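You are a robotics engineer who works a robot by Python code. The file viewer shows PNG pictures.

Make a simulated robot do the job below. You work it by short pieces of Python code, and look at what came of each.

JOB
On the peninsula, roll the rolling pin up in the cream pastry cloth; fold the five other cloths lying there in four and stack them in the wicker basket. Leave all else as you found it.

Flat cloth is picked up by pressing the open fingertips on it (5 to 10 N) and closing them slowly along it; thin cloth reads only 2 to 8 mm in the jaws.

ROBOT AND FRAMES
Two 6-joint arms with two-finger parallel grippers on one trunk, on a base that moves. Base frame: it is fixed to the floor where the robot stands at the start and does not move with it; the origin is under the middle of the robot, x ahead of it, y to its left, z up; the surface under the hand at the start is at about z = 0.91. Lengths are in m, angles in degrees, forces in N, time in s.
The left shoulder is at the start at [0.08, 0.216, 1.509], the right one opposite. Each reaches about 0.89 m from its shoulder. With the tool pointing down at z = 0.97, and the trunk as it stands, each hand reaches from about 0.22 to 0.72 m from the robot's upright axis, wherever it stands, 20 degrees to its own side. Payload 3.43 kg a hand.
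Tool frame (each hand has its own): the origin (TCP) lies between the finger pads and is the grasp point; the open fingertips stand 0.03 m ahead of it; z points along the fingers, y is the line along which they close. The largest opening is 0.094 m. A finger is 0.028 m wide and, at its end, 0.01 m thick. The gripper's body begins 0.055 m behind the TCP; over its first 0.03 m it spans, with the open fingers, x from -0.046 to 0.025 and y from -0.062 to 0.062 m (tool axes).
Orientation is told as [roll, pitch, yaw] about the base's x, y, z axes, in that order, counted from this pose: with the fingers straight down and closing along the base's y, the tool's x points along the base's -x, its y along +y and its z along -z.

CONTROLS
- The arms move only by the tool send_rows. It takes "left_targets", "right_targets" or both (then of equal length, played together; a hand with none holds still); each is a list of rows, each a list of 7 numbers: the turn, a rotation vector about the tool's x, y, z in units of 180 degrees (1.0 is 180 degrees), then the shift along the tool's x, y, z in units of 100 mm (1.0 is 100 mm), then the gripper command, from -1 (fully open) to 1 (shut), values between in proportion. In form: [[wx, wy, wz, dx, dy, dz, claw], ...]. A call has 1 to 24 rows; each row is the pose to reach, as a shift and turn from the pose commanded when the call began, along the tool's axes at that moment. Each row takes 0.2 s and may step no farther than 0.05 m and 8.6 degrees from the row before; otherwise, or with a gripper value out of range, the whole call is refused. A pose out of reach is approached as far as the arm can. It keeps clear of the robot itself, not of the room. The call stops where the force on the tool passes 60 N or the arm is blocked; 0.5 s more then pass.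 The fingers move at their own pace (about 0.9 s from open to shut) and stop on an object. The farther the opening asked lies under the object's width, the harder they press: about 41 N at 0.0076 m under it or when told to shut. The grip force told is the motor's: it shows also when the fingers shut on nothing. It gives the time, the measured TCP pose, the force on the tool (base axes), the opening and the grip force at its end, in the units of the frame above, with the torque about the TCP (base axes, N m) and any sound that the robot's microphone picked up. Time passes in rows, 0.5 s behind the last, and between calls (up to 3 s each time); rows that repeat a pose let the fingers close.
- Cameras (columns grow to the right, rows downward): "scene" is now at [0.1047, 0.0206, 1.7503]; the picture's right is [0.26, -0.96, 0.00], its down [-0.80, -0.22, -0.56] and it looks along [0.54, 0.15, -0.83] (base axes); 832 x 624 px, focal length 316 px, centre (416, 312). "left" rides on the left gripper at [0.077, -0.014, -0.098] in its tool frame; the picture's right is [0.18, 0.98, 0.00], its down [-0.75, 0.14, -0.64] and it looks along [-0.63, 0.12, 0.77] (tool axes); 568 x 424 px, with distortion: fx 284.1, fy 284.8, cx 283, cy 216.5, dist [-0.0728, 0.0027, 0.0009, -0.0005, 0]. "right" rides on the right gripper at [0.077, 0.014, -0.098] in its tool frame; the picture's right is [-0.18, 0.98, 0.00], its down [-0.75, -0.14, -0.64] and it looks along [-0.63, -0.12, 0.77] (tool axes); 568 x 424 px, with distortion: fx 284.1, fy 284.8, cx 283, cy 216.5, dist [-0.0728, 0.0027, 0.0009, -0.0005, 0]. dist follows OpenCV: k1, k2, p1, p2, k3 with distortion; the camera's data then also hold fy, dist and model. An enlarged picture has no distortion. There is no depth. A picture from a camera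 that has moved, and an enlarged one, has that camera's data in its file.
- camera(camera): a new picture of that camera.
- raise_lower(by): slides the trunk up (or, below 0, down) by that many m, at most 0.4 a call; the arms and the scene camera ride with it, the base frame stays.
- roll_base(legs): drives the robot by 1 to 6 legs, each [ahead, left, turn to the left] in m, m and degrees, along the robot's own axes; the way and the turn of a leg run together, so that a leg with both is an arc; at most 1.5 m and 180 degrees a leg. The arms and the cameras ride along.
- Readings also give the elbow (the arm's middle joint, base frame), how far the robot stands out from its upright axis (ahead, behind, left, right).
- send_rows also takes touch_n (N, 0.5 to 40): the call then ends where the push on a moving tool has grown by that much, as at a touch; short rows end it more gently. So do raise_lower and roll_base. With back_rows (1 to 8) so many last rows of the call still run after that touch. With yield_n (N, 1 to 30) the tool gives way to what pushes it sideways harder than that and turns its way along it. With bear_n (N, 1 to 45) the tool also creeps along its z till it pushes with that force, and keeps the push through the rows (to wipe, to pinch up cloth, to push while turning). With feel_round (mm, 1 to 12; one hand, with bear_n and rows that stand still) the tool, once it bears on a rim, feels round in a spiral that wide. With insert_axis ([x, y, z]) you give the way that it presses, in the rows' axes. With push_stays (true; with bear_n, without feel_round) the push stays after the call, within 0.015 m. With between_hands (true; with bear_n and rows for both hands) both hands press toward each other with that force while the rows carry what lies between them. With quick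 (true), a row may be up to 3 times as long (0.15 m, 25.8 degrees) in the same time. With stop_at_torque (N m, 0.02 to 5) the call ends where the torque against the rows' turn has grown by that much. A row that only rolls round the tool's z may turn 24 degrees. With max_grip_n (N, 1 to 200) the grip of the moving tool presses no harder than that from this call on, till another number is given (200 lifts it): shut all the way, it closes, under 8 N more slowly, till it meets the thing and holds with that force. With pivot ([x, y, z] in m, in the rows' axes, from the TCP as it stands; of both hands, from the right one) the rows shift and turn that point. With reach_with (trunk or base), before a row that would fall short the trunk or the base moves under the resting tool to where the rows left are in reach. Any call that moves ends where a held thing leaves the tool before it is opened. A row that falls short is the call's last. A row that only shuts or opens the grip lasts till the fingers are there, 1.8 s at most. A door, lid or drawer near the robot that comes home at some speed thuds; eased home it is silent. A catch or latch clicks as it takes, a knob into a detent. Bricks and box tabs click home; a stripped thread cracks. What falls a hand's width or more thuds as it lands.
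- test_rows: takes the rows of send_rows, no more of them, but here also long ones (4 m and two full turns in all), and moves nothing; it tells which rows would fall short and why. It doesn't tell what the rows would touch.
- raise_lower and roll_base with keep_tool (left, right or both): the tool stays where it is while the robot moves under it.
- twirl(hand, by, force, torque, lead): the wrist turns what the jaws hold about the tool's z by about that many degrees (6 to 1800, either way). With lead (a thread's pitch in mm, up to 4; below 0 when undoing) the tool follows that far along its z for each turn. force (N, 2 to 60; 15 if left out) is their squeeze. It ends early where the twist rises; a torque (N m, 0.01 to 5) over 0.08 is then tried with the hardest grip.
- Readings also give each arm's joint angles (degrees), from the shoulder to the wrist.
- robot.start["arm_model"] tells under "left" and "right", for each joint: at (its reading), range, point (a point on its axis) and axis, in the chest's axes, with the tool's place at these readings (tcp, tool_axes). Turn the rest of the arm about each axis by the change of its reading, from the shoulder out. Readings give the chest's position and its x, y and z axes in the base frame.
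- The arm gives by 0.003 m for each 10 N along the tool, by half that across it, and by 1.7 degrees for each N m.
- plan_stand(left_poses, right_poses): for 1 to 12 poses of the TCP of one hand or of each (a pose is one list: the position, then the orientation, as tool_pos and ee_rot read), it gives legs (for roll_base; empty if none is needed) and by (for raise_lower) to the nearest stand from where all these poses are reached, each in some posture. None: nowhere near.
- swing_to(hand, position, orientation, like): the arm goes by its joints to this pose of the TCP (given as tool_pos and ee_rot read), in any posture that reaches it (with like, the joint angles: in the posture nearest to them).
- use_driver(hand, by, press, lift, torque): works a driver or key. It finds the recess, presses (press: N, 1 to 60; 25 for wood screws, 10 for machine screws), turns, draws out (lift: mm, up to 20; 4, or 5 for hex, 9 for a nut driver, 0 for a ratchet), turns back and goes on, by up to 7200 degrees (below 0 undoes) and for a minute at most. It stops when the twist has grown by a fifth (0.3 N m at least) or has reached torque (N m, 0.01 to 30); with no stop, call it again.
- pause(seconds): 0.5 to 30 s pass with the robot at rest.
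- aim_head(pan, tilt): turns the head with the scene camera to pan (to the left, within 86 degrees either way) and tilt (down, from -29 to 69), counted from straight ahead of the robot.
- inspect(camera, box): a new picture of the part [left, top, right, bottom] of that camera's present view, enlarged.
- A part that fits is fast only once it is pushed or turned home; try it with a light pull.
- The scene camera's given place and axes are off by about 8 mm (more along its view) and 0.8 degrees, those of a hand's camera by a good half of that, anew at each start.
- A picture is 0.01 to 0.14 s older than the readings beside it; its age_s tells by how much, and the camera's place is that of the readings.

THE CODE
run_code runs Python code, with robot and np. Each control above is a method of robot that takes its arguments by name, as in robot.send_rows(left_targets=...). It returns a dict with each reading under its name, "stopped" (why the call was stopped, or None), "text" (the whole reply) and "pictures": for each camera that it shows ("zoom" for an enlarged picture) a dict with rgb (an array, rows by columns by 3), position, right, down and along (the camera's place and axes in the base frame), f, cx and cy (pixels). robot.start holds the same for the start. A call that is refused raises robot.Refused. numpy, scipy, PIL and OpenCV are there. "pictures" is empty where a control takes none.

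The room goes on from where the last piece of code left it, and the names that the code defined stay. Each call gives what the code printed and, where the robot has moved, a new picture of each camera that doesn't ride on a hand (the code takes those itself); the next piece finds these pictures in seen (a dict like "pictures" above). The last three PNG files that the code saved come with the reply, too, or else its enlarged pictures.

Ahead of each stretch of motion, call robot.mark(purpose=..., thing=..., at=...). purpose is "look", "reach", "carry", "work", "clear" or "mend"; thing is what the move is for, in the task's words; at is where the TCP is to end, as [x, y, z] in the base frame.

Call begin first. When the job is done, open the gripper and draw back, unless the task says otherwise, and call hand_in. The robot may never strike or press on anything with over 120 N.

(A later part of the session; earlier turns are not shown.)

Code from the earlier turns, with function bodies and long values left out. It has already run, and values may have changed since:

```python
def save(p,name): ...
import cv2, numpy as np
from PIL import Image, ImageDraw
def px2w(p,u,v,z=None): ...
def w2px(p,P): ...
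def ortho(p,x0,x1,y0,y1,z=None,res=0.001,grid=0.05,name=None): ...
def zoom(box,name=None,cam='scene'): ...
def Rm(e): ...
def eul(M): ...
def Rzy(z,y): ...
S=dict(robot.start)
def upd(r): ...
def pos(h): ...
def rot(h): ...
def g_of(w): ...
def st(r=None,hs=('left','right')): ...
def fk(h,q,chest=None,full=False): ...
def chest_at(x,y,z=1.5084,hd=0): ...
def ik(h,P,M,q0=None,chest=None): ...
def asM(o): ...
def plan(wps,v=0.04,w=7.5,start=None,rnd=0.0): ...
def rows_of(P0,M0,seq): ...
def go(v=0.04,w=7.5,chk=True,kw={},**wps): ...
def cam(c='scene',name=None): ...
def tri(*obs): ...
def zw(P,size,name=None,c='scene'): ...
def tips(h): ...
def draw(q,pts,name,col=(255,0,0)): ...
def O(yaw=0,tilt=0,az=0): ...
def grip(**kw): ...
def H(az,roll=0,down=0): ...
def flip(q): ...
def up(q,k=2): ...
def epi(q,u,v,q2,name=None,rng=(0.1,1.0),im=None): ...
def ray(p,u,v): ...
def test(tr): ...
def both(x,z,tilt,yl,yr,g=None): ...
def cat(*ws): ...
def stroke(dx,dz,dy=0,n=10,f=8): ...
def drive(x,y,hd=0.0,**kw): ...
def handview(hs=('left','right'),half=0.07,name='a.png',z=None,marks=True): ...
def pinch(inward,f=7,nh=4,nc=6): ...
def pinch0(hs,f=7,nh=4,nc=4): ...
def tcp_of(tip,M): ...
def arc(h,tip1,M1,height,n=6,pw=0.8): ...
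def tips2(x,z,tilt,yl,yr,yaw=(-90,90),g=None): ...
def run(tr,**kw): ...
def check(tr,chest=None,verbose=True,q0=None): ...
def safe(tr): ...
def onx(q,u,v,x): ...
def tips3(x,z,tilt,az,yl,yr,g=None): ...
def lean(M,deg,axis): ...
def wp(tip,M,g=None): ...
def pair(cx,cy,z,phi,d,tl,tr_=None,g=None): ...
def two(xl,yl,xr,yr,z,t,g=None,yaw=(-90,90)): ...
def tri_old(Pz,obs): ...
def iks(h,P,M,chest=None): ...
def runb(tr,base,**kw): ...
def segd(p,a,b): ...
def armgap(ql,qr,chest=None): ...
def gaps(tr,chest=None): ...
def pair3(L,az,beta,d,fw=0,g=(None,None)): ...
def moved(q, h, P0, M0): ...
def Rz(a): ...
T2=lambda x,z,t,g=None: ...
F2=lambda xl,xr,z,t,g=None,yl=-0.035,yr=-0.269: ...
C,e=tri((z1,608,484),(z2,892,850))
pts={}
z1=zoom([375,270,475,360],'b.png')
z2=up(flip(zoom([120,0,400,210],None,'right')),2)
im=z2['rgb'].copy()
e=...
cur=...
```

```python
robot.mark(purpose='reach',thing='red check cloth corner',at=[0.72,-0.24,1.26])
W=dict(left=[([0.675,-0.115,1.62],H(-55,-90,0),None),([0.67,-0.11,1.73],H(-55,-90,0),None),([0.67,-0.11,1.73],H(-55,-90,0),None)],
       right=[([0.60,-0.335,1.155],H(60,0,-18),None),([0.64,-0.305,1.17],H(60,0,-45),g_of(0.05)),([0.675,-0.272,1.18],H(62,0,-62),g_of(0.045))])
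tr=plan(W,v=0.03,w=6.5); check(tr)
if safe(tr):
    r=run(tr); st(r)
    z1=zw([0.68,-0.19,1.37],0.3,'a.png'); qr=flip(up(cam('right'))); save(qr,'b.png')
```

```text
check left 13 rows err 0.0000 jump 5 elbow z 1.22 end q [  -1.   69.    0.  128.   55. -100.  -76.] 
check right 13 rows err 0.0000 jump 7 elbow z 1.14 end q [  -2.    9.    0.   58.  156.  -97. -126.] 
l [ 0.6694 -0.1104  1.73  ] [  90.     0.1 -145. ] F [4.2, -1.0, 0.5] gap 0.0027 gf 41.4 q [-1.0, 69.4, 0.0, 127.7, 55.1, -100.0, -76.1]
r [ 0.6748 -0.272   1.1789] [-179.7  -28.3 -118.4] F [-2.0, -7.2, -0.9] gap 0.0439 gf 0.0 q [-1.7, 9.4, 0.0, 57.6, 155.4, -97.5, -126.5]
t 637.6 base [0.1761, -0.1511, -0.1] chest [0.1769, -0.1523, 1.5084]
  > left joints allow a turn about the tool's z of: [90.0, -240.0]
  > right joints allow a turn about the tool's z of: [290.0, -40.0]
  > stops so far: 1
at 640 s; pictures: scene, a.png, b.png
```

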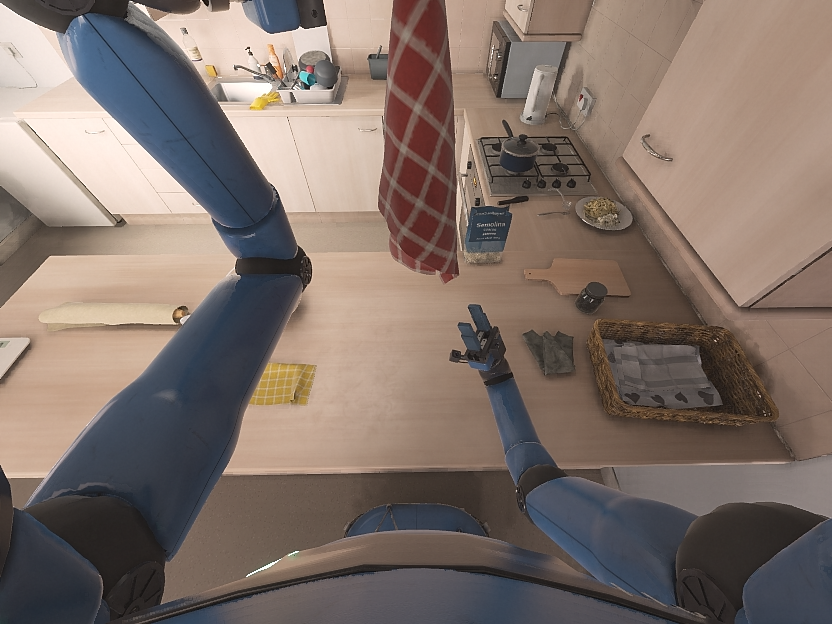

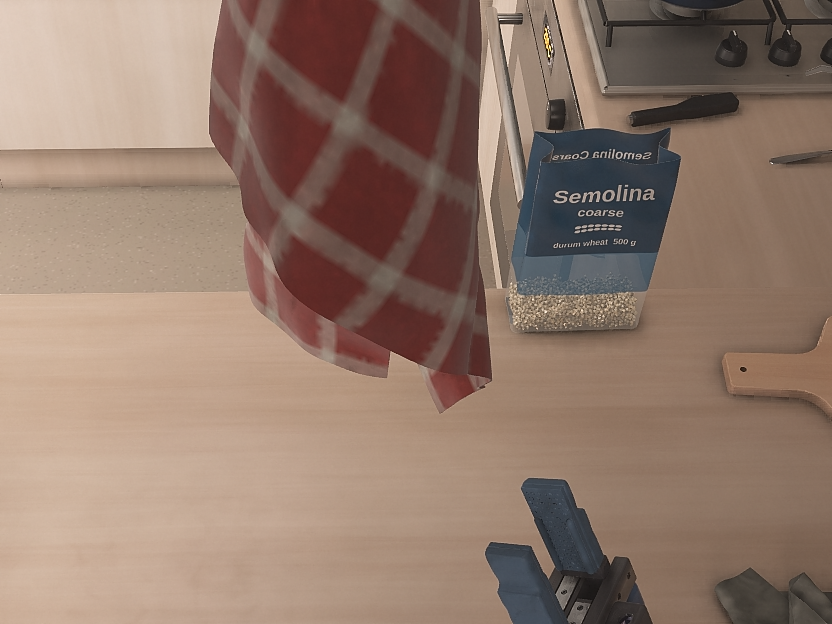

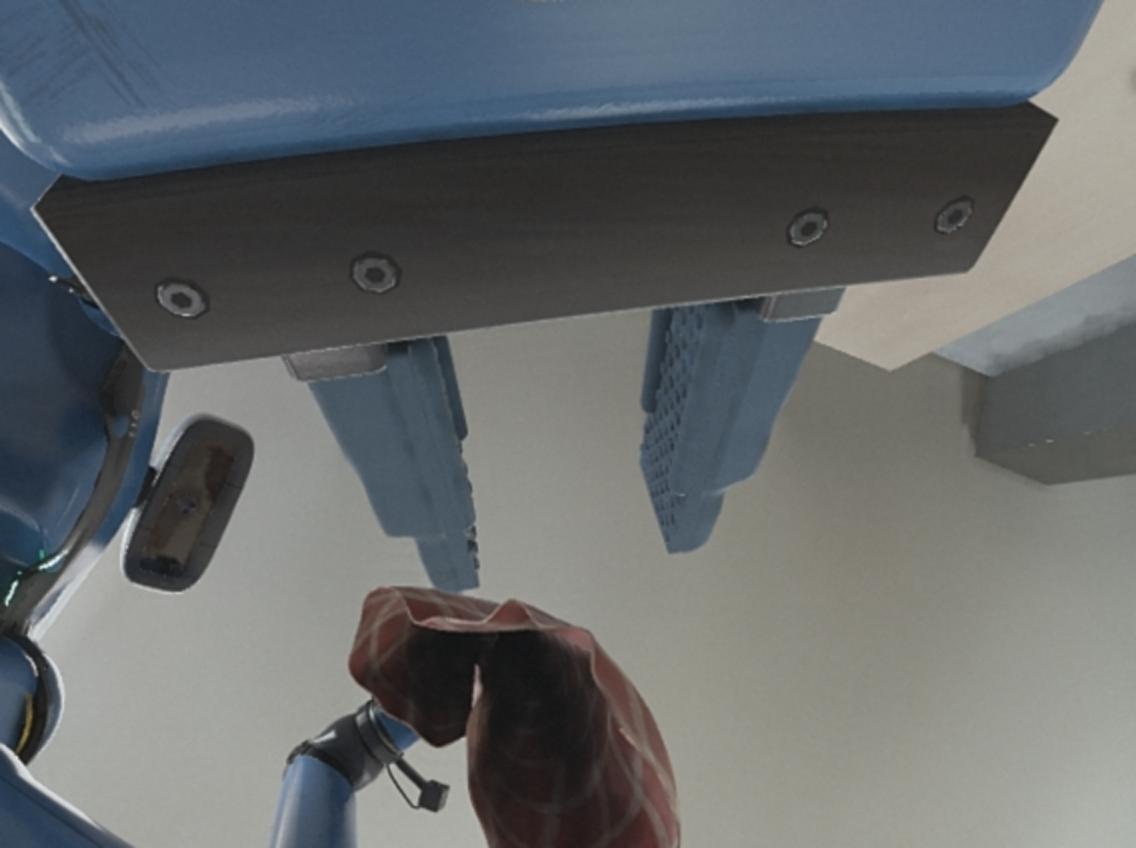

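```python
z2=up(flip(zoom([195,0,415,165],None,'right')),2)
z2b=dict(z2); z2b['rgb']=np.clip(255*(z2['rgb']/255.)**0.55,0,255).astype(np.uint8)
z1=zoom([385,225,475,292],'a.png')
save(z2b,'b.png')
```

```text
at 640 s; pictures: a.png, b.png
```

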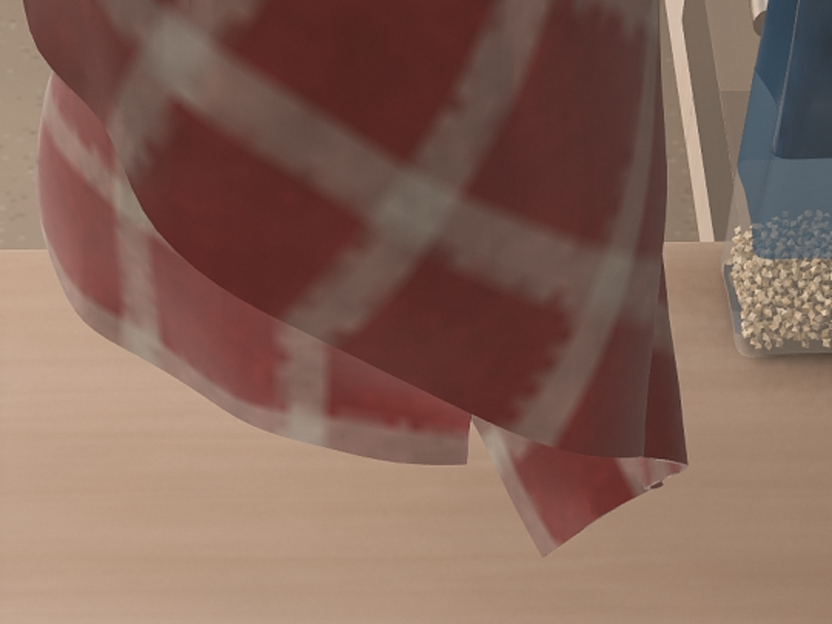

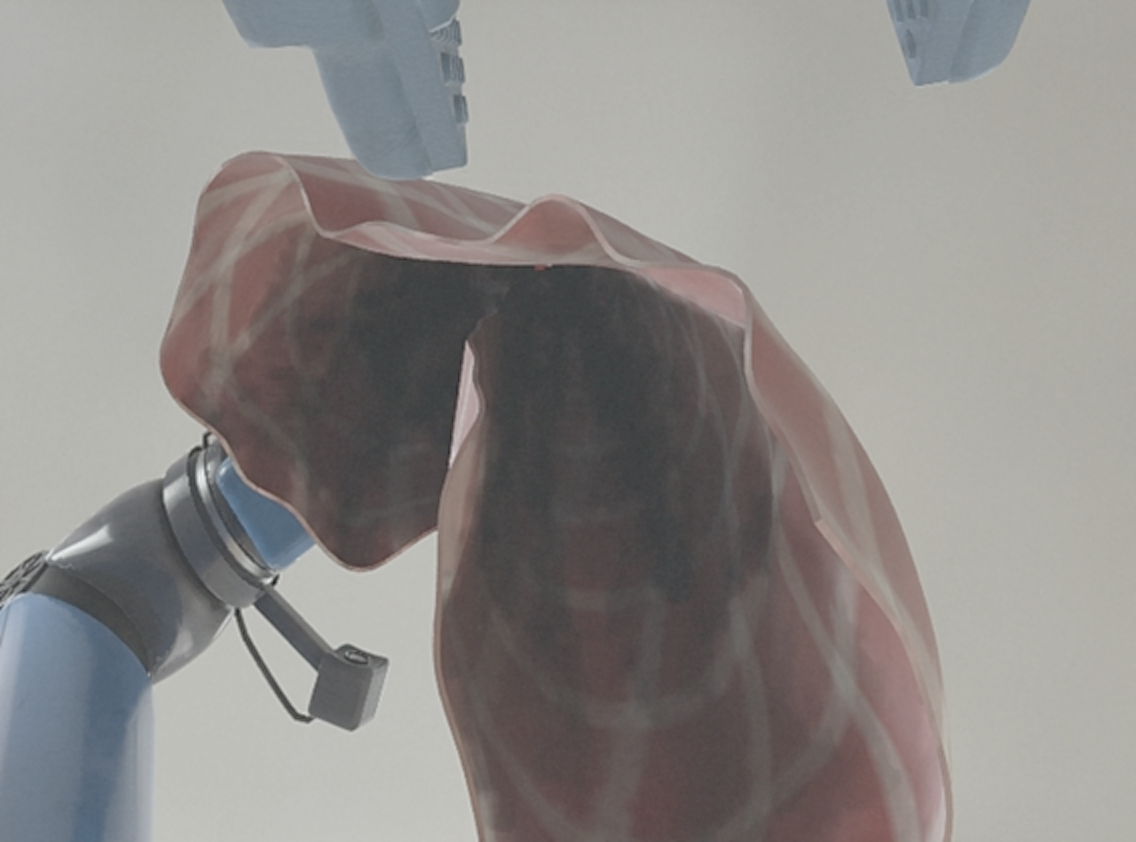

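```python
im=z2b['rgb'].copy()
for (a,col) in [((545,556),(255,255,0)),((467,463),(0,255,0)),((688,465),(0,255,255))]:
    o,d_=ray(z1,*a); ts=np.arange(0.55,0.82,0.01); Ps=o+ts[:,None]*d_; uv=w2px(z2,Ps)
    for (x,y),P_ in zip(uv,Ps):
        if 0<x<1136 and 0<y<850:
            cv2.circle(im,(int(x),int(y)),2,col,-1); cv2.putText(im,'%.3f'%P_[2],(int(x)+3,int(y)-3),0,0.35,col,1)
Image.fromarray(im).save('a.png')
```

```text
at 640 s; pictures: a.png
```

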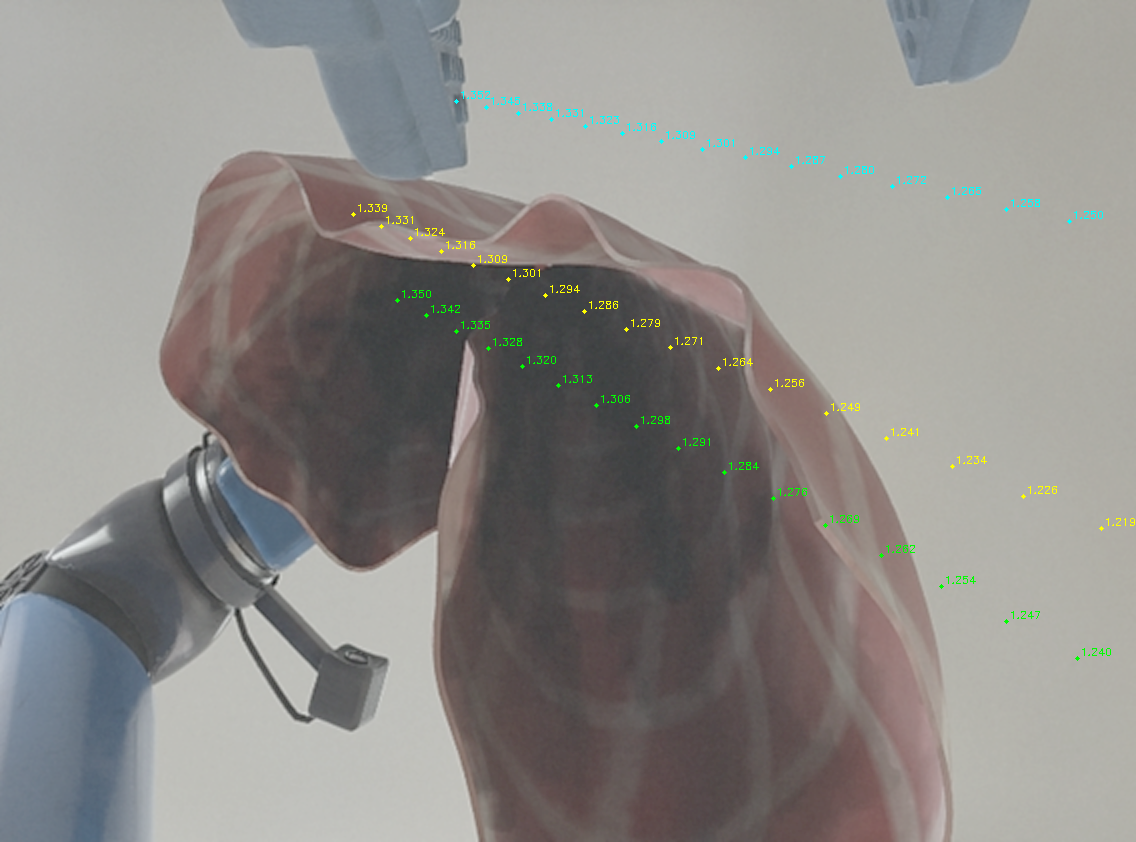

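```python
C,e=tri((z1,545,556),(z2,821,521)); print(C,e)
C=px2w(z2,821,521,C[2]); print(C, np.linalg.norm(C-pos('left')))
pa=px2w(z2,772,430,C[2]+0.027); pb=px2w(z2,895,615,C[2]+0.015); print(pa-C,pb-C)
azp=np.degrees(np.arctan2(*(pb-pa)[[1,0]])); print('plane az',azp)
e_=np.array([np.cos(np.radians(azp)),np.sin(np.radians(azp)),0])
for inp in (80,85,90,95):
  for oop in (15,20,25):
    M=lean(H(azp,0,-inp),-oop,e_)
    q_,er=ik('right',C,M); q2,er2=ik('right',C-M[:,2]*0.055,M)
    print(inp,oop,M[:,2].round(2),q_.round(),round(er,4),q2.round(),round(er2,4))
```

```text
[ 0.7262 -0.2058  1.244 ] [0.0061, 0.0061]
[ 0.7259 -0.1996  1.244 ] 0.4973711909031571
[-0.0034 -0.0029  0.027 ] [0.0177 0.012  0.015 ]
plane az 35.20720810899558
80 15 [-0.01  0.31  0.95] [ -13.   28.    0.   39.  161. -108. -165.] 0.0 [ -10.   30.    0.   26.  159. -115. -167.] 0.0178
80 20 [-0.05  0.38  0.93] [ -11.   29.    0.   38.  156. -110. -166.] 0.0 [  -8.   31.    0.   27.  154. -115. -168.] 0.0198
80 25 [-0.1   0.44  0.89] [  -9.   31.    0.   37.  151. -111. -167.] 0.0 [  -6.   31.    0.   29.  148. -115. -169.] 0.0213
85 15 [-0.08  0.26  0.96] [ -13.   32.    0.   32.  162. -115. -167.] 0.0043 [ -11.   30.    0.   28.  161. -115. -167.] 0.0327
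85 20 [-0.13  0.33  0.94] [ -12.   32.    0.   33.  157. -115. -167.] 0.0064 [  -9.   30.    0.   29.  155. -115. -168.] 0.0348
85 25 [-0.17  0.39  0.9 ] [ -10.   33.    0.   34.  152. -115. -168.] 0.0082 [  -7.   31.    0.   30.  150. -115. -168.] 0.0365
90 15 [-0.15  0.21  0.97] [ -14.   32.    0.   34.  164. -115. -166.] 0.0176 [ -12.   30.    0.   30.  162. -115. -166.] 0.0474
90 20 [-0.2   0.28  0.94] [ -12.   32.    0.   35.  158. -115. -166.] 0.0199 [ -10.   30.    0.   31.  157. -115. -167.] 0.0497
90 25 [-0.24  0.35  0.91] [ -10.   32.    0.   37.  153. -115. -167.] 0.0219 [  -7.   31.    0.   32.  151. -115. -168.] 0.0515
95 15 [-0.22  0.16  0.96] [ -14.   31.    0.   37.  164. -115. -166.] 0.0312 [ -13.   30.    0.   31.  164. -115. -166.] 0.062
95 20 [-0.27  0.23  0.94] [ -13.   31.    0.   38.  160. -115. -166.] 0.0334 [ -10.   30.    0.   32.  158. -115. -167.] 0.0644
95 25 [-0.31  0.29  0.9 ] [ -11.   31.    0.   39.  155. -115. -166.] 0.0357 [  -8.   31.    0.   33.  152. -115. -167.] 0.0664
at 640 s; pictures: none, as the robot has not moved
```

```python
L0=pos('left').copy()
for Lt,th in [([0.58,-0.14,1.75],0),([0.60,-0.16,1.76],0),([0.58,-0.18,1.76],5),([0.56,-0.17,1.74],0),([0.60,-0.20,1.78],5)]:
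    ql,el=ik('left',np.array(Lt),H(-55+th,-90,0)); Cn=np.array(Lt)+Rz(th)@(C-L0)
    for inp in (88,95):
        e_=Rz(azp+th)@[1,0,0]; M=lean(H(azp+th,0,-inp),-19,e_)
        q_,er=ik('right',Cn,M); q2,er2=ik('right',Cn-M[:,2]*0.05,M)
        print(Lt,th,'L',ql.round(),round(el,4),'|',inp,q_.round(),round(er,4),q2.round(),round(er2,4),round(armgap(ql,q_),2))
```

```text
[0.58, -0.14, 1.75] 0 L [ -10.   78.    0.  137.   51. -114.  -63.] 0.0 | 88 [ -11.   13.    0.   67.  161. -105. -160.] 0.0 [  -9.   16.    0.   53.  160. -115. -162.] 0.004 0.38
[0.58, -0.14, 1.75] 0 L [ -10.   78.    0.  137.   51. -114.  -63.] 0.0 | 95 [ -12.   17.    0.   61.  163. -113. -161.] 0.0 [ -11.   17.    0.   54.  162. -115. -162.] 0.0242 0.38
[0.6, -0.16, 1.76] 0 L [ -14.   78.    0.  133.   46. -113.  -69.] 0.0 | 88 [  -8.   15.    0.   66.  162. -106. -157.] 0.0 [  -6.   19.    0.   51.  160. -115. -159.] 0.0048 0.37
[0.6, -0.16, 1.76] 0 L [ -14.   78.    0.  133.   46. -113.  -69.] 0.0 | 95 [ -10.   19.    0.   59.  164. -113. -158.] 0.0 [  -8.   19.    0.   52.  163. -115. -159.] 0.0247 0.37
[0.58, -0.18, 1.76] 5 L [ -21.   77.    0.  136.   35. -115.  -72.] 0.0147 | 88 [  -7.   13.    0.   68.  162. -107. -151.] 0.0 [  -5.   16.    0.   55.  161. -115. -152.] 0.0076 0.35
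[0.58, -0.18, 1.76] 5 L [ -21.   77.    0.  136.   35. -115.  -72.] 0.0147 | 95 [  -8.   17.    0.   63.  164. -114. -152.] 0.0051 [  -7.   17.    0.   56.  164. -115. -152.] 0.0265 0.35
[0.56, -0.17, 1.74] 0 L [ -17.   76.    0.  140.   45. -115.  -66.] 0.0103 | 88 [  -7.    9.    0.   71.  161. -107. -157.] 0.0 [  -5.   12.    0.   58.  160. -115. -158.] 0.0077 0.37
[0.56, -0.17, 1.74] 0 L [ -17.   76.    0.  140.   45. -115.  -66.] 0.0103 | 95 [  -9.   13.    0.   65.  164. -114. -158.] 0.0 [  -7.   12.    0.   59.  163. -115. -158.] 0.0271 0.36
[0.6, -0.2, 1.78] 5 L [ -26.   80.    0.  130.   28. -115.  -77.] 0.0061 | 88 [  -4.   16.    0.   68.  163. -105. -147.] 0.0 [  -2.   20.    0.   54.  162. -115. -149.] 0.0034 0.35
[0.6, -0.2, 1.78] 5 L [ -26.   80.    0.  130.   28. -115.  -77.] 0.0061 | 95 [  -5.   20.    0.   63.  164. -112. -148.] 0.0088 [  -4.   20.    0.   55.  164. -115. -149.] 0.0224 0.35
at 640 s; pictures: none, as the robot has not moved
```

```python
Lt=np.array([0.605,-0.15,1.757]); Cn=Lt+(C-L0); e_=Rz(azp)@[1,0,0]
Mp=lean(H(azp,0,-76),-19,e_)
robot.mark(purpose='reach',thing='red check cloth corner',at=Cn.round(3).tolist())
W=dict(left=[(Lt,H(-55,-90,0),None)],right=[(Cn-Mp[:,2]*0.068,Mp,g_of(0.036))])
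tr=plan(W,v=0.014,w=4); check(tr)
if safe(tr):
    r=run(tr); st(r)
    u,v=w2px(cam('right'),Cn)
    z2=up(flip(zoom([u-110,max(v-82,0),u+110,max(v-82,0)+165],None,'right')),2)
    z2b=dict(z2); z2b['rgb']=np.clip(255*(z2['rgb']/255.)**0.6,0,255).astype(np.uint8); save(z2b,'b.png')
    z1=zw(Cn+[0,0,0.02],0.16,'a.png')
```

```text
check left 9 rows err 0.0000 jump 1 elbow z 1.42 end q [ -11.   77.    0.  133.   48. -111.  -68.] 
check right 9 rows err 0.0000 jump 4 elbow z 1.16 end q [  -3.   13.    0.   58.  156. -106. -158.] 
l [ 0.6045 -0.1498  1.7574] [  90.     0.1 -145. ] F [5.2, 0.2, 1.7] gap 0.0027 gf 40.9 q [-10.9, 77.3, 0.0, 133.0, 48.1, -111.3, -68.0]
r [ 0.6603 -0.2663  1.2091] [-160.8  -13.1 -149.2] F [-1.6, -7.6, -0.1] gap 0.0369 gf 0.0 q [-3.2, 12.5, 0.0, 57.7, 156.0, -106.1, -157.5]
t 642.0 base [0.1761, -0.1511, -0.1] chest [0.1771, -0.1525, 1.5084]
  > left joints allow a turn about the tool's z of: [100.0, -240.0]
  > right joints allow a turn about the tool's z of: [330.0, -10.0]
  > stops so far: 1
at 645 s; pictures: scene, b.png, a.png
```

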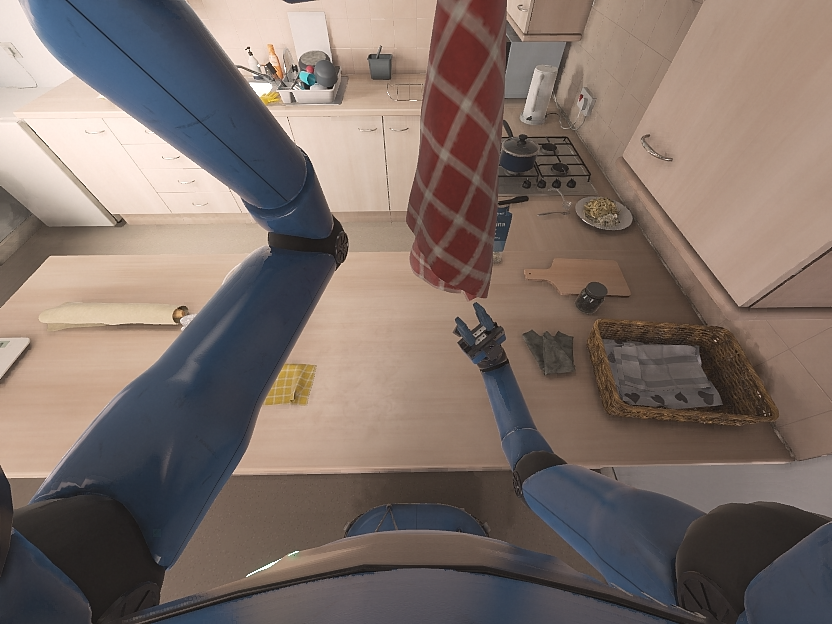

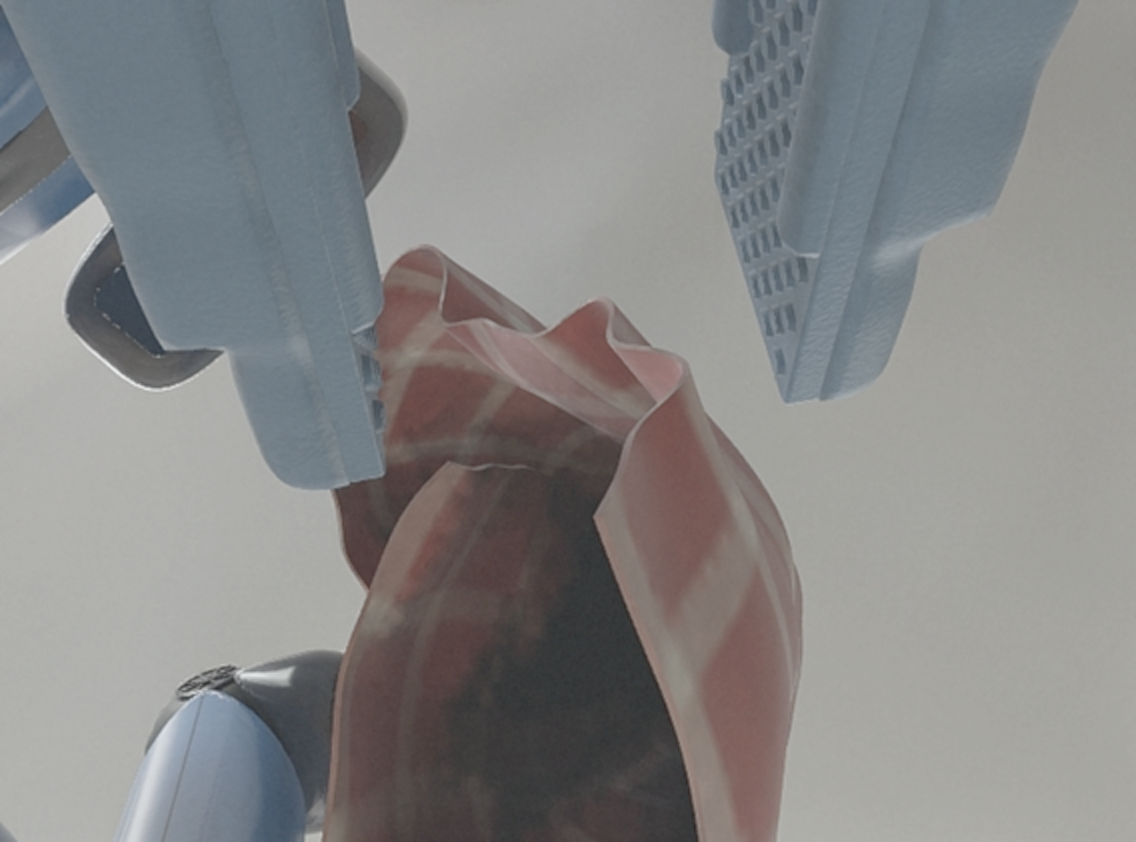

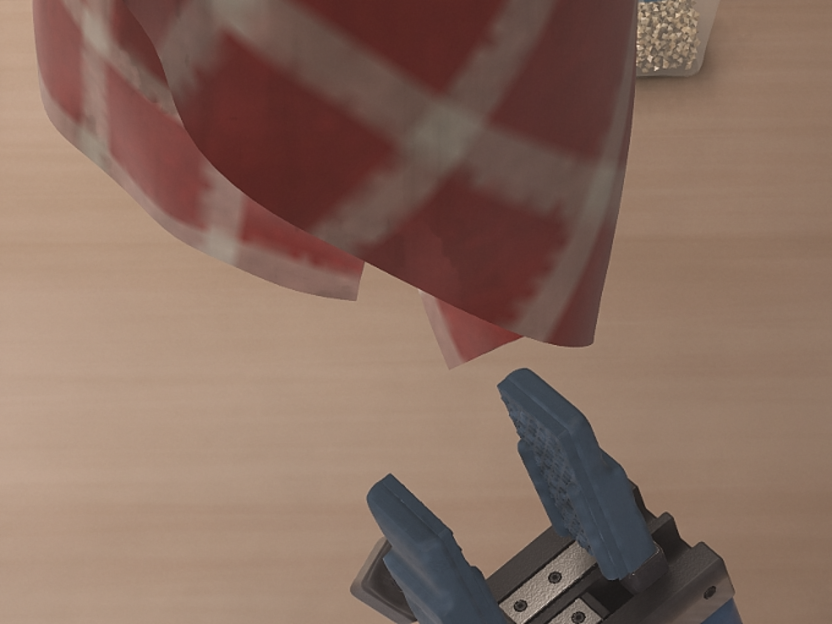

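```python
X,e=tri((z1,450,369),(z2,596,517)); X=px2w(z2,596,517,X[2]); print(X,e,Cn,rot('right').T@(X-pos('right')))
Mg=lean(H(azp,0,-90),-18,e_)
T=X-Mg[:,1]*0.007+Mg[:,0]*0.002-Mg[:,2]*0.003
Mm=lean(H(azp,0,-84),-18.5,e_)
tr=plan(dict(right=[(T-Mm[:,2]*0.03,Mm,None),(T,Mg,None)]),v=0.016,w=4); check(tr)
if safe(tr) and np.linalg.norm(X-Cn)<0.02:
    r=run(tr); st(r,['right'])
    u,v=w2px(cam('right'),T+Mg[:,2]*0.025)
    z2=up(flip(zoom([u-110,max(v-82,0),u+110,max(v-82,0)+165],None,'right')),2)
    z2b=dict(z2); z2b['rgb']=np.clip(255*(z2['rgb']/255.)**0.6,0,255).astype(np.uint8); save(z2b,'b.png')
    z1=zw(T+[0,0,0.01],0.14,'a.png')
```

```text
[ 0.6791 -0.2357  1.2489] [0.0089, 0.0089] [ 0.6615 -0.2392  1.271 ] [0.022  0.0006 0.0489]
check right 5 rows err 0.0029 jump 5 elbow z 1.17 end q [  -9.   24.    0.   48.  162. -115. -161.] (4, array([  -9.,   24.,    0.,   48.,  162., -115., -161.]))
check right 5 rows err 0.0029 jump 5 elbow z 1.17 end q [  -9.   24.    0.   48.  162. -115. -161.] (4, array([  -9.,   24.,    0.,   48.,  162., -115., -161.]))
at 645 s; pictures: none, as the robot has not moved
```

```python
u,v=w2px(cam('right'),Cn)
z3=up(flip(zoom([u-110,max(v-82,0),u+110,max(v-82,0)+165],None,'right')),2)
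z3b=dict(z3); z3b['rgb']=np.clip(255*(z3['rgb']/255.)**0.6,0,255).astype(np.uint8); save(z3b,'b.png')
z1=zw(Cn+[0,0,0.02],0.16,'a.png')
qo=moved(z2,'right',np.array([0.6748,-0.272,1.1789]),Rm([-179.7,-28.3,-118.4]))
uv=w2px(qo,C); qo['position']=qo['position']+(pos('left')-L0)
print(tri((qo,*uv),(z2,596,517)))
# check the head camera's bias on the fingertips
for t in tips('right'): print(w2px(z1,t).round())
```

```text
(array([ 0.6677, -0.2312,  1.2967]), [0.0016, 0.0016])
[537. 429.]
[565. 406.]
[473. 375.]
[501. 353.]
[433. 516.]
[405. 539.]
[372. 459.]
[345. 482.]
at 645 s; pictures: b.png, a.png
```

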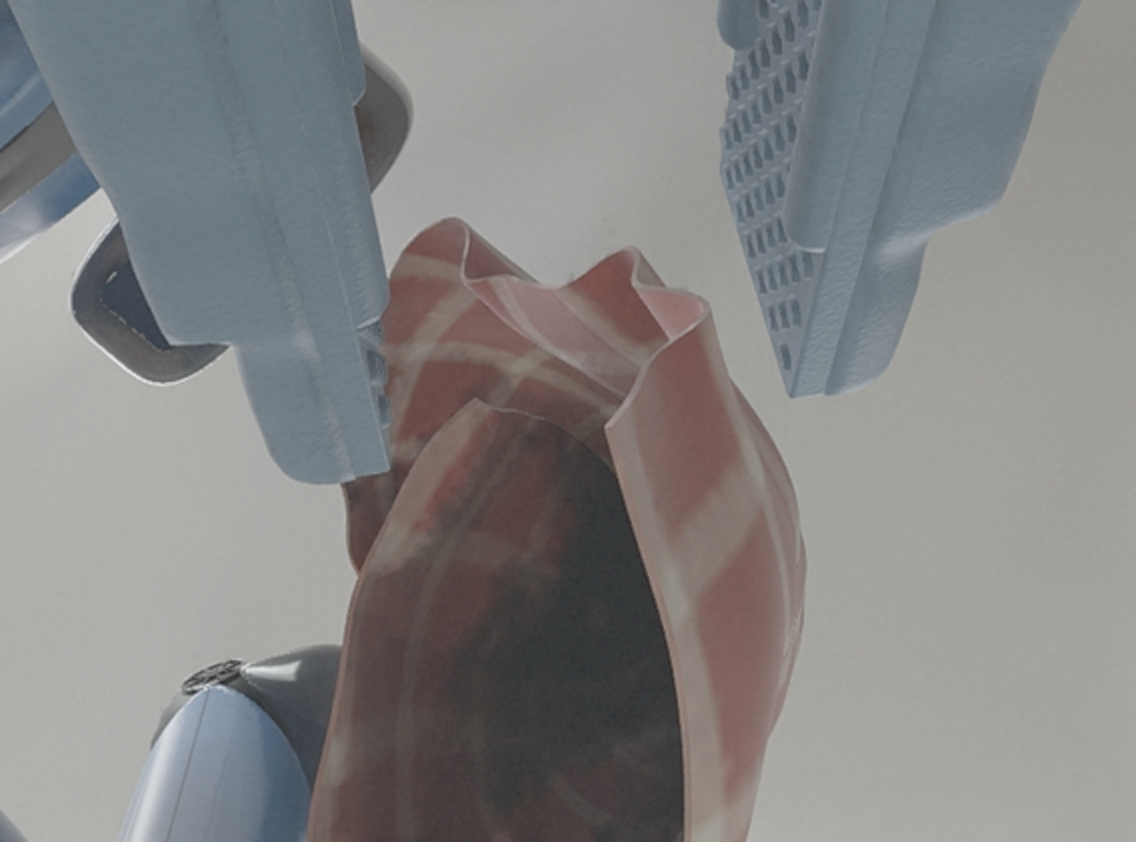

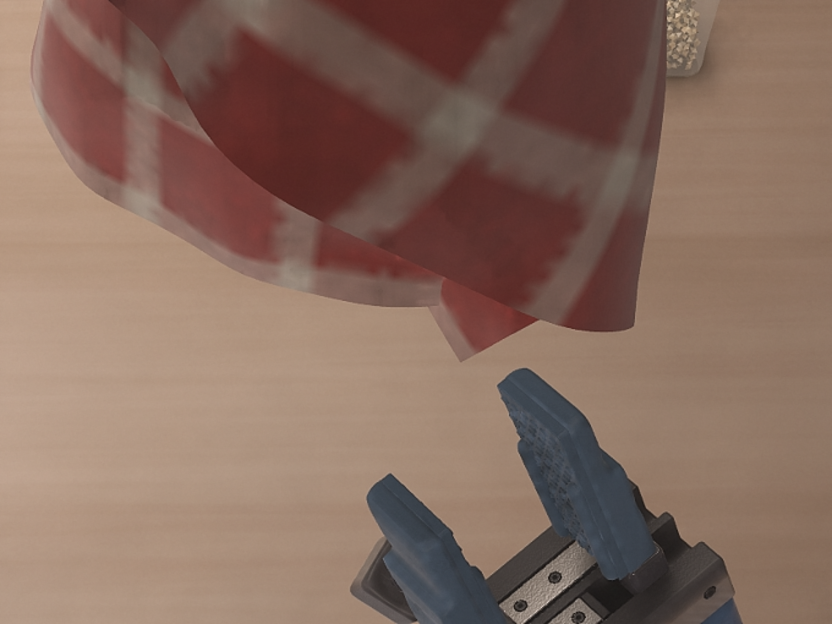

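```python
X,e=tri((z1,437,350),(z3,606,428)); X=px2w(z3,606,428,X[2]); print(X,e,Cn,rot('right').T@(X-pos('right')))
for inp in (90,87,84):
    Mg=lean(H(azp,0,-inp),-18,e_)
    T=X-Mg[:,1]*0.007+Mg[:,0]*0.002-Mg[:,2]*0.003
    Mm=lean(H(azp,0,-(inp+76)/2),-18.5,e_)
    tr=plan(dict(right=[(T-Mm[:,2]*0.028,Mm,None),(T,Mg,None)]),v=0.016,w=4)
    if check(tr): break
if max(e)<0.004 and safe(tr) and np.linalg.norm(X-Cn)<0.025:
    r=run(tr); st(r,['right'])
    u,v=w2px(cam('right'),T+Mg[:,2]*0.025)
    z2=up(flip(zoom([u-110,max(v-82,0),u+110,max(v-82,0)+165],None,'right')),2)
    z2b=dict(z2); z2b['rgb']=np.clip(255*(z2['rgb']/255.)**0.6,0,255).astype(np.uint8); save(z2b,'b.png')
    z1=zw(T+[0,0,0.01],0.14,'a.png')
```

```text
[ 0.6669 -0.2404  1.2723] [0.0029, 0.0029] [ 0.6615 -0.2392  1.271 ] [ 0.0041 -0.0038  0.0684]
check right 5 rows err 0.0000 jump 2 elbow z 1.17 end q [  -9.   19.    0.   58.  163. -109. -158.] 
r [ 0.673  -0.2454  1.2718] [-161.8   -0.1 -144.9] F [-2.7, -7.0, -0.4] gap 0.0369 gf 0.0 q [-8.9, 19.4, 0.0, 58.7, 162.7, -109.3, -158.3]
t 647.5 base [0.1761, -0.1511, -0.1] chest [0.177, -0.1522, 1.5084]
  > right joints allow a turn about the tool's z of: [330.0, -10.0]
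  > stops so far: 1
at 648 s; pictures: scene, b.png, a.png
```

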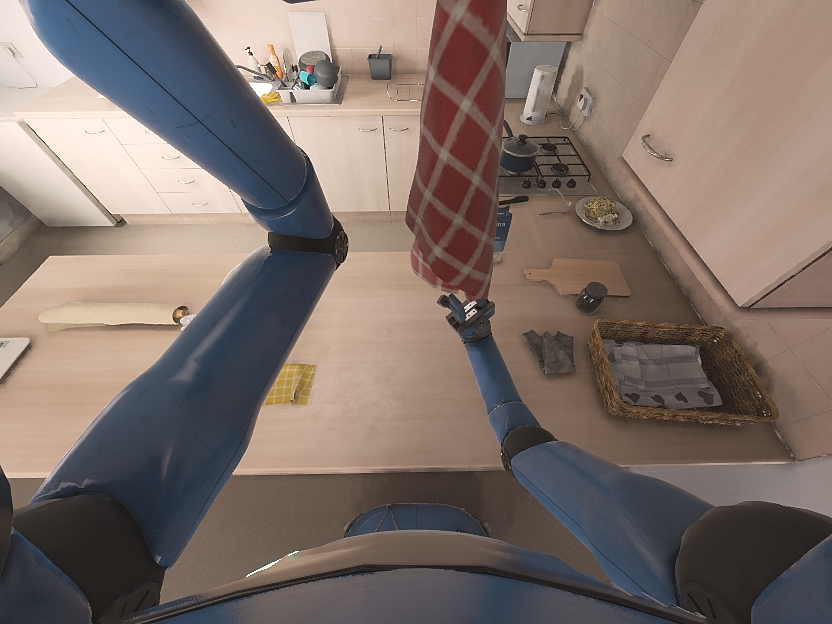

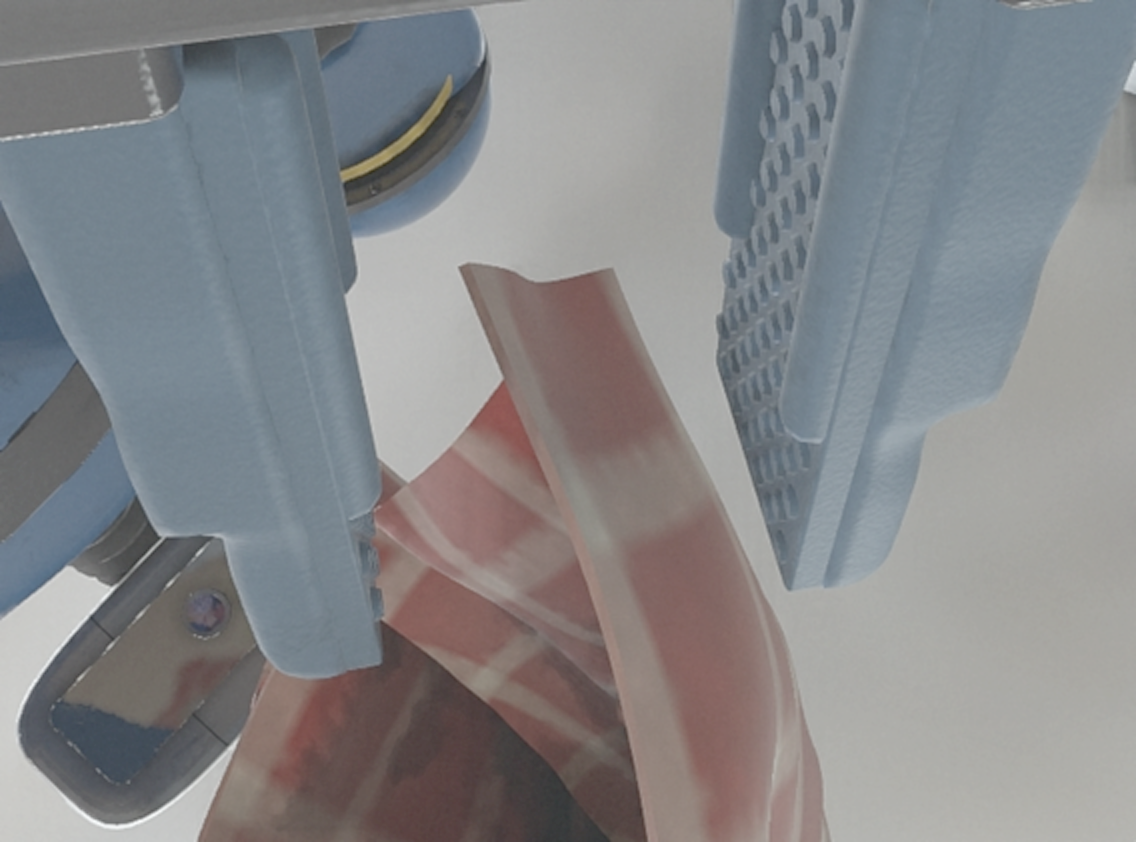

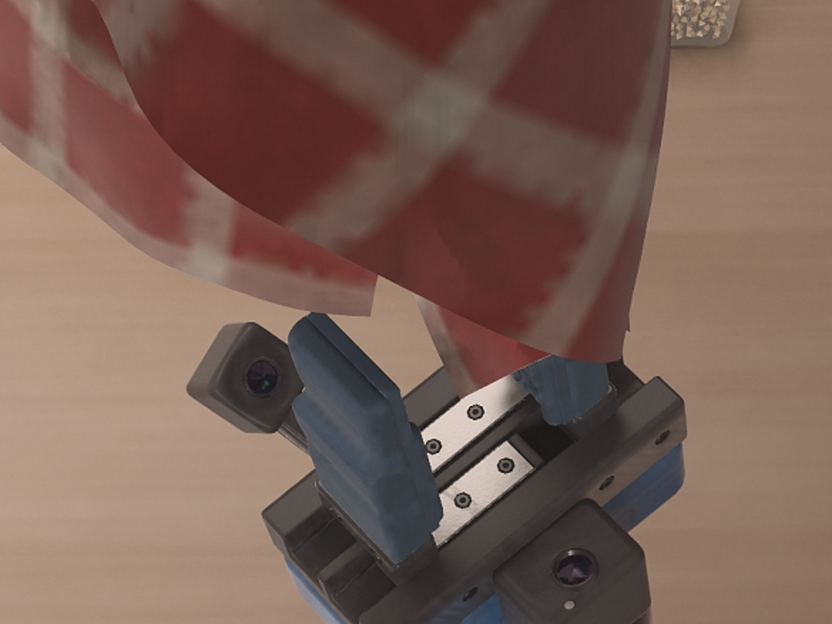

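```python
u,v=w2px(cam('right'),T+Mg[:,2]*0.025)
z3=up(flip(zoom([u-110,max(v-82,0),u+110,max(v-82,0)+165],None,'right')),2); z3b=dict(z3); z3b['rgb']=np.clip(255*(z3['rgb']/255.)**0.6,0,255).astype(np.uint8); save(z3b,'b.png')
z4=zw(T+[0,0,0.01],0.14,'a.png')
X2,e=tri((z1,472-27,393-14),(z2,462,266)); print(X2,e,rot('right').T@(X2-pos('right')))
for t in tips('right'): print(w2px(z1,t).round(),w2px(z2,t).round())
```

```text
[ 0.6442 -0.2459  1.2956] [0.0006, 0.0006] [-0.0239  0.008   0.0277]
[508. 266.] [703. 309.]
[543. 237.] [789. 296.]
[424. 187.] [771. 529.]
[458. 159.] [867. 513.]
[377. 372.] [376. 359.]
[341. 401.] [285. 373.]
[295. 291.] [404. 592.]
[260. 319.] [301. 610.]
at 648 s; pictures: b.png, a.png
```

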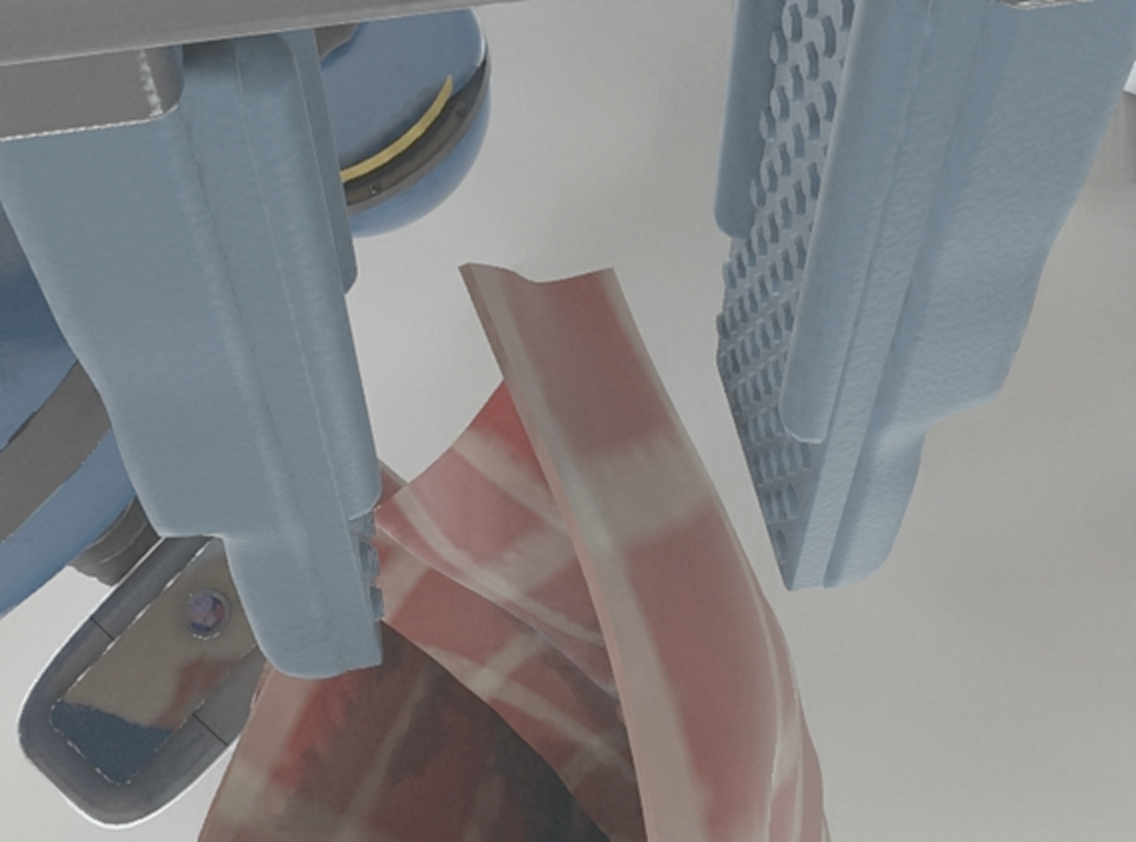

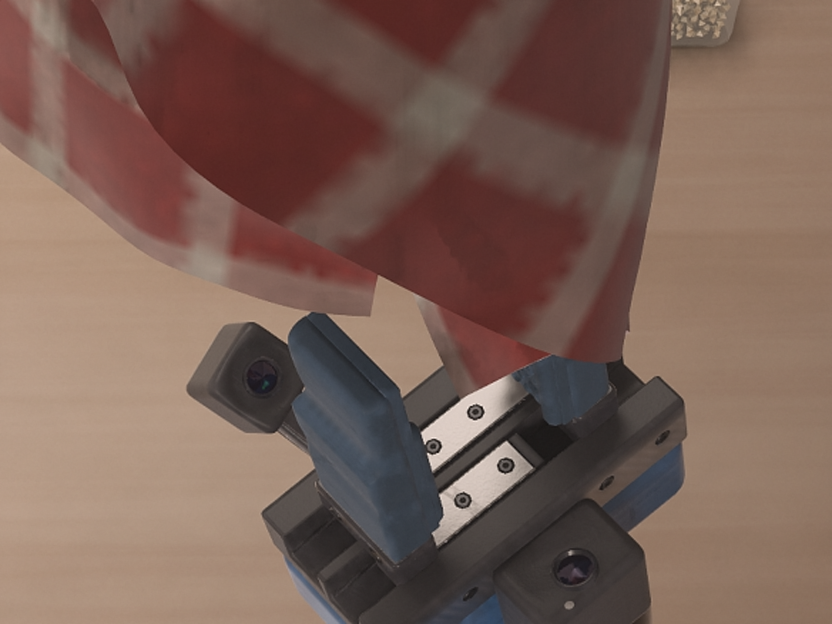

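```python
qo=moved(z2,'right',np.array([0.6603,-0.2663,1.2091]),Rm([-160.8,-13.1,-149.2]))
uv=w2px(qo,X); X3,e=tri((qo,*uv),(z2,462,266)); print(X3,e,rot('right').T@(X3-pos('right')))
print(np.degrees(np.arccos(ray(qo,*uv)[1]@ray(z2,462,266)[1])))
qo2=moved(z2,'right',np.array([0.6748,-0.272,1.1789]),Rm([-179.7,-28.3,-118.4]))
uv2=w2px(qo2,C); qo2['position']=qo2['position']+(pos('left')-L0)
X4,e=tri((qo2,*uv2),(z2,462,266)); print(X4,e,rot('right').T@(X4-pos('right')))
print(np.degrees(np.arccos(ray(qo2,*uv2)[1]@ray(z2,462,266)[1])))
```

```text
[ 0.6671 -0.2399  1.2698] [0.0008, 0.0008] [-0.0017  0.0081  0.0005]
28.694878728225
[ 0.6625 -0.2391  1.2738] [0.0014, 0.0014] [-0.005   0.01    0.0054]
60.14934523661869
at 648 s; pictures: none, as the robot has not moved
```

```python
r=grip(right=1.0); st(r,['right'])
robot.mark(purpose='work',thing='red check cloth',at=[0.68,-0.19,1.54])
W=dict(left=[([0.645,-0.085,1.68],H(-55,-90,0),None),([0.675,-0.02,1.55],H(-55,-90,3),None),([0.685,0.005,1.42],H(-55,-70,12),None),([0.67,-0.01,1.32],H(-57,-48,18),None),([0.65,0.0,1.28],H(-58,-33,17),g_of(0.04)),([0.61,0.025,1.24],H(-60,-15,13),g_of(0.055)),([0.575,0.04,1.21],H(-62,0,10),g_of(0.06))],
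       right=[([0.68,-0.265,1.29],H(72,-8,-52),None),([0.68,-0.29,1.36],H(63,-35,-18),None),([0.68,-0.27,1.46],H(56,-70,-3),None),([0.68,-0.235,1.52],H(55,-90,0),None),([0.68,-0.215,1.535],H(55,-90,0),None),([0.68,-0.20,1.54],H(55,-90,0),None),([0.68,-0.19,1.54],H(55,-90,0),None)])
tr=plan(W,v=0.042,w=8); check(tr); gp=np.array(gaps(tr)); print(gp.min())
print([round(float(np.linalg.norm(a[0]+a[1][:,2]*.03-b[0]-b[1][:,2]*.03)),2) for a,b in zip(tr['left'],tr['right'])])
if S['right_grip_force']>15 and safe(tr) and gp.min()>0.11:
    r=run(tr); st(r)
    z1=zw([0.69,-0.17,1.32],0.42,'a.png'); ql=flip(up(cam('left'))); save(ql,'b.png')
```

```text
r [ 0.673  -0.2454  1.2719] [-161.8   -0.1 -144.9] F [-2.9, -7.3, 0.8] gap 0.002 gf 41.3 q [-8.9, 19.3, 0.0, 58.8, 162.7, -109.2, -158.3]
t 649.1 base [0.1762, -0.1511, -0.1] chest [0.1773, -0.1521, 1.5084]
  > left_mean force: [4.65, -0.9, 0.31]
  > right_mean force: [-2.49, -6.98, 0.24]
  > right joints allow a turn about the tool's z of: [330.0, -10.0]
  > stops so far: 1
check left 29 rows err 0.0000 jump 5 elbow z 1.14 end q [  35.  -11.    0.  126.   84. -100.  -66.] 
check right 29 rows err 0.0000 jump 14 elbow z 1.15 end q [ -2.  34.   0. 139.  53. -86.  85.] 
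0.384
[0.45, 0.44, 0.43, 0.42, 0.42, 0.41, 0.4, 0.39, 0.37, 0.35, 0.33, 0.31, 0.29, 0.28, 0.26, 0.24, 0.23, 0.23, 0.23, 0.23, 0.25, 0.27, 0.29, 0.31, 0.33, 0.34, 0.36, 0.38, 0.4]
l [0.5741 0.038  1.2097] [ -2.2 -80.  -59.8] F [3.9, -0.6, 0.1] gap 0.0607 gf 0.0 q [34.7, -11.3, 0.0, 126.1, 83.6, -100.1, -66.0]
r [ 0.6802 -0.1906  1.5397] [ 90.   0. -35.] F [-2.6, -4.5, -2.6] gap 0.0018 gf 41.3 q [-1.9, 34.0, 0.0, 139.5, 53.4, -86.1, 84.8]
t 656.9 base [0.1762, -0.1511, -0.1] chest [0.1775, -0.1522, 1.5084]
  > left joints allow a turn about the tool's z of: [100.0, -230.0]
  > right joints allow a turn about the tool's z of: [80.0, -250.0]
  > stops so far: 1
at 659 s; pictures: scene, a.png, b.png
```

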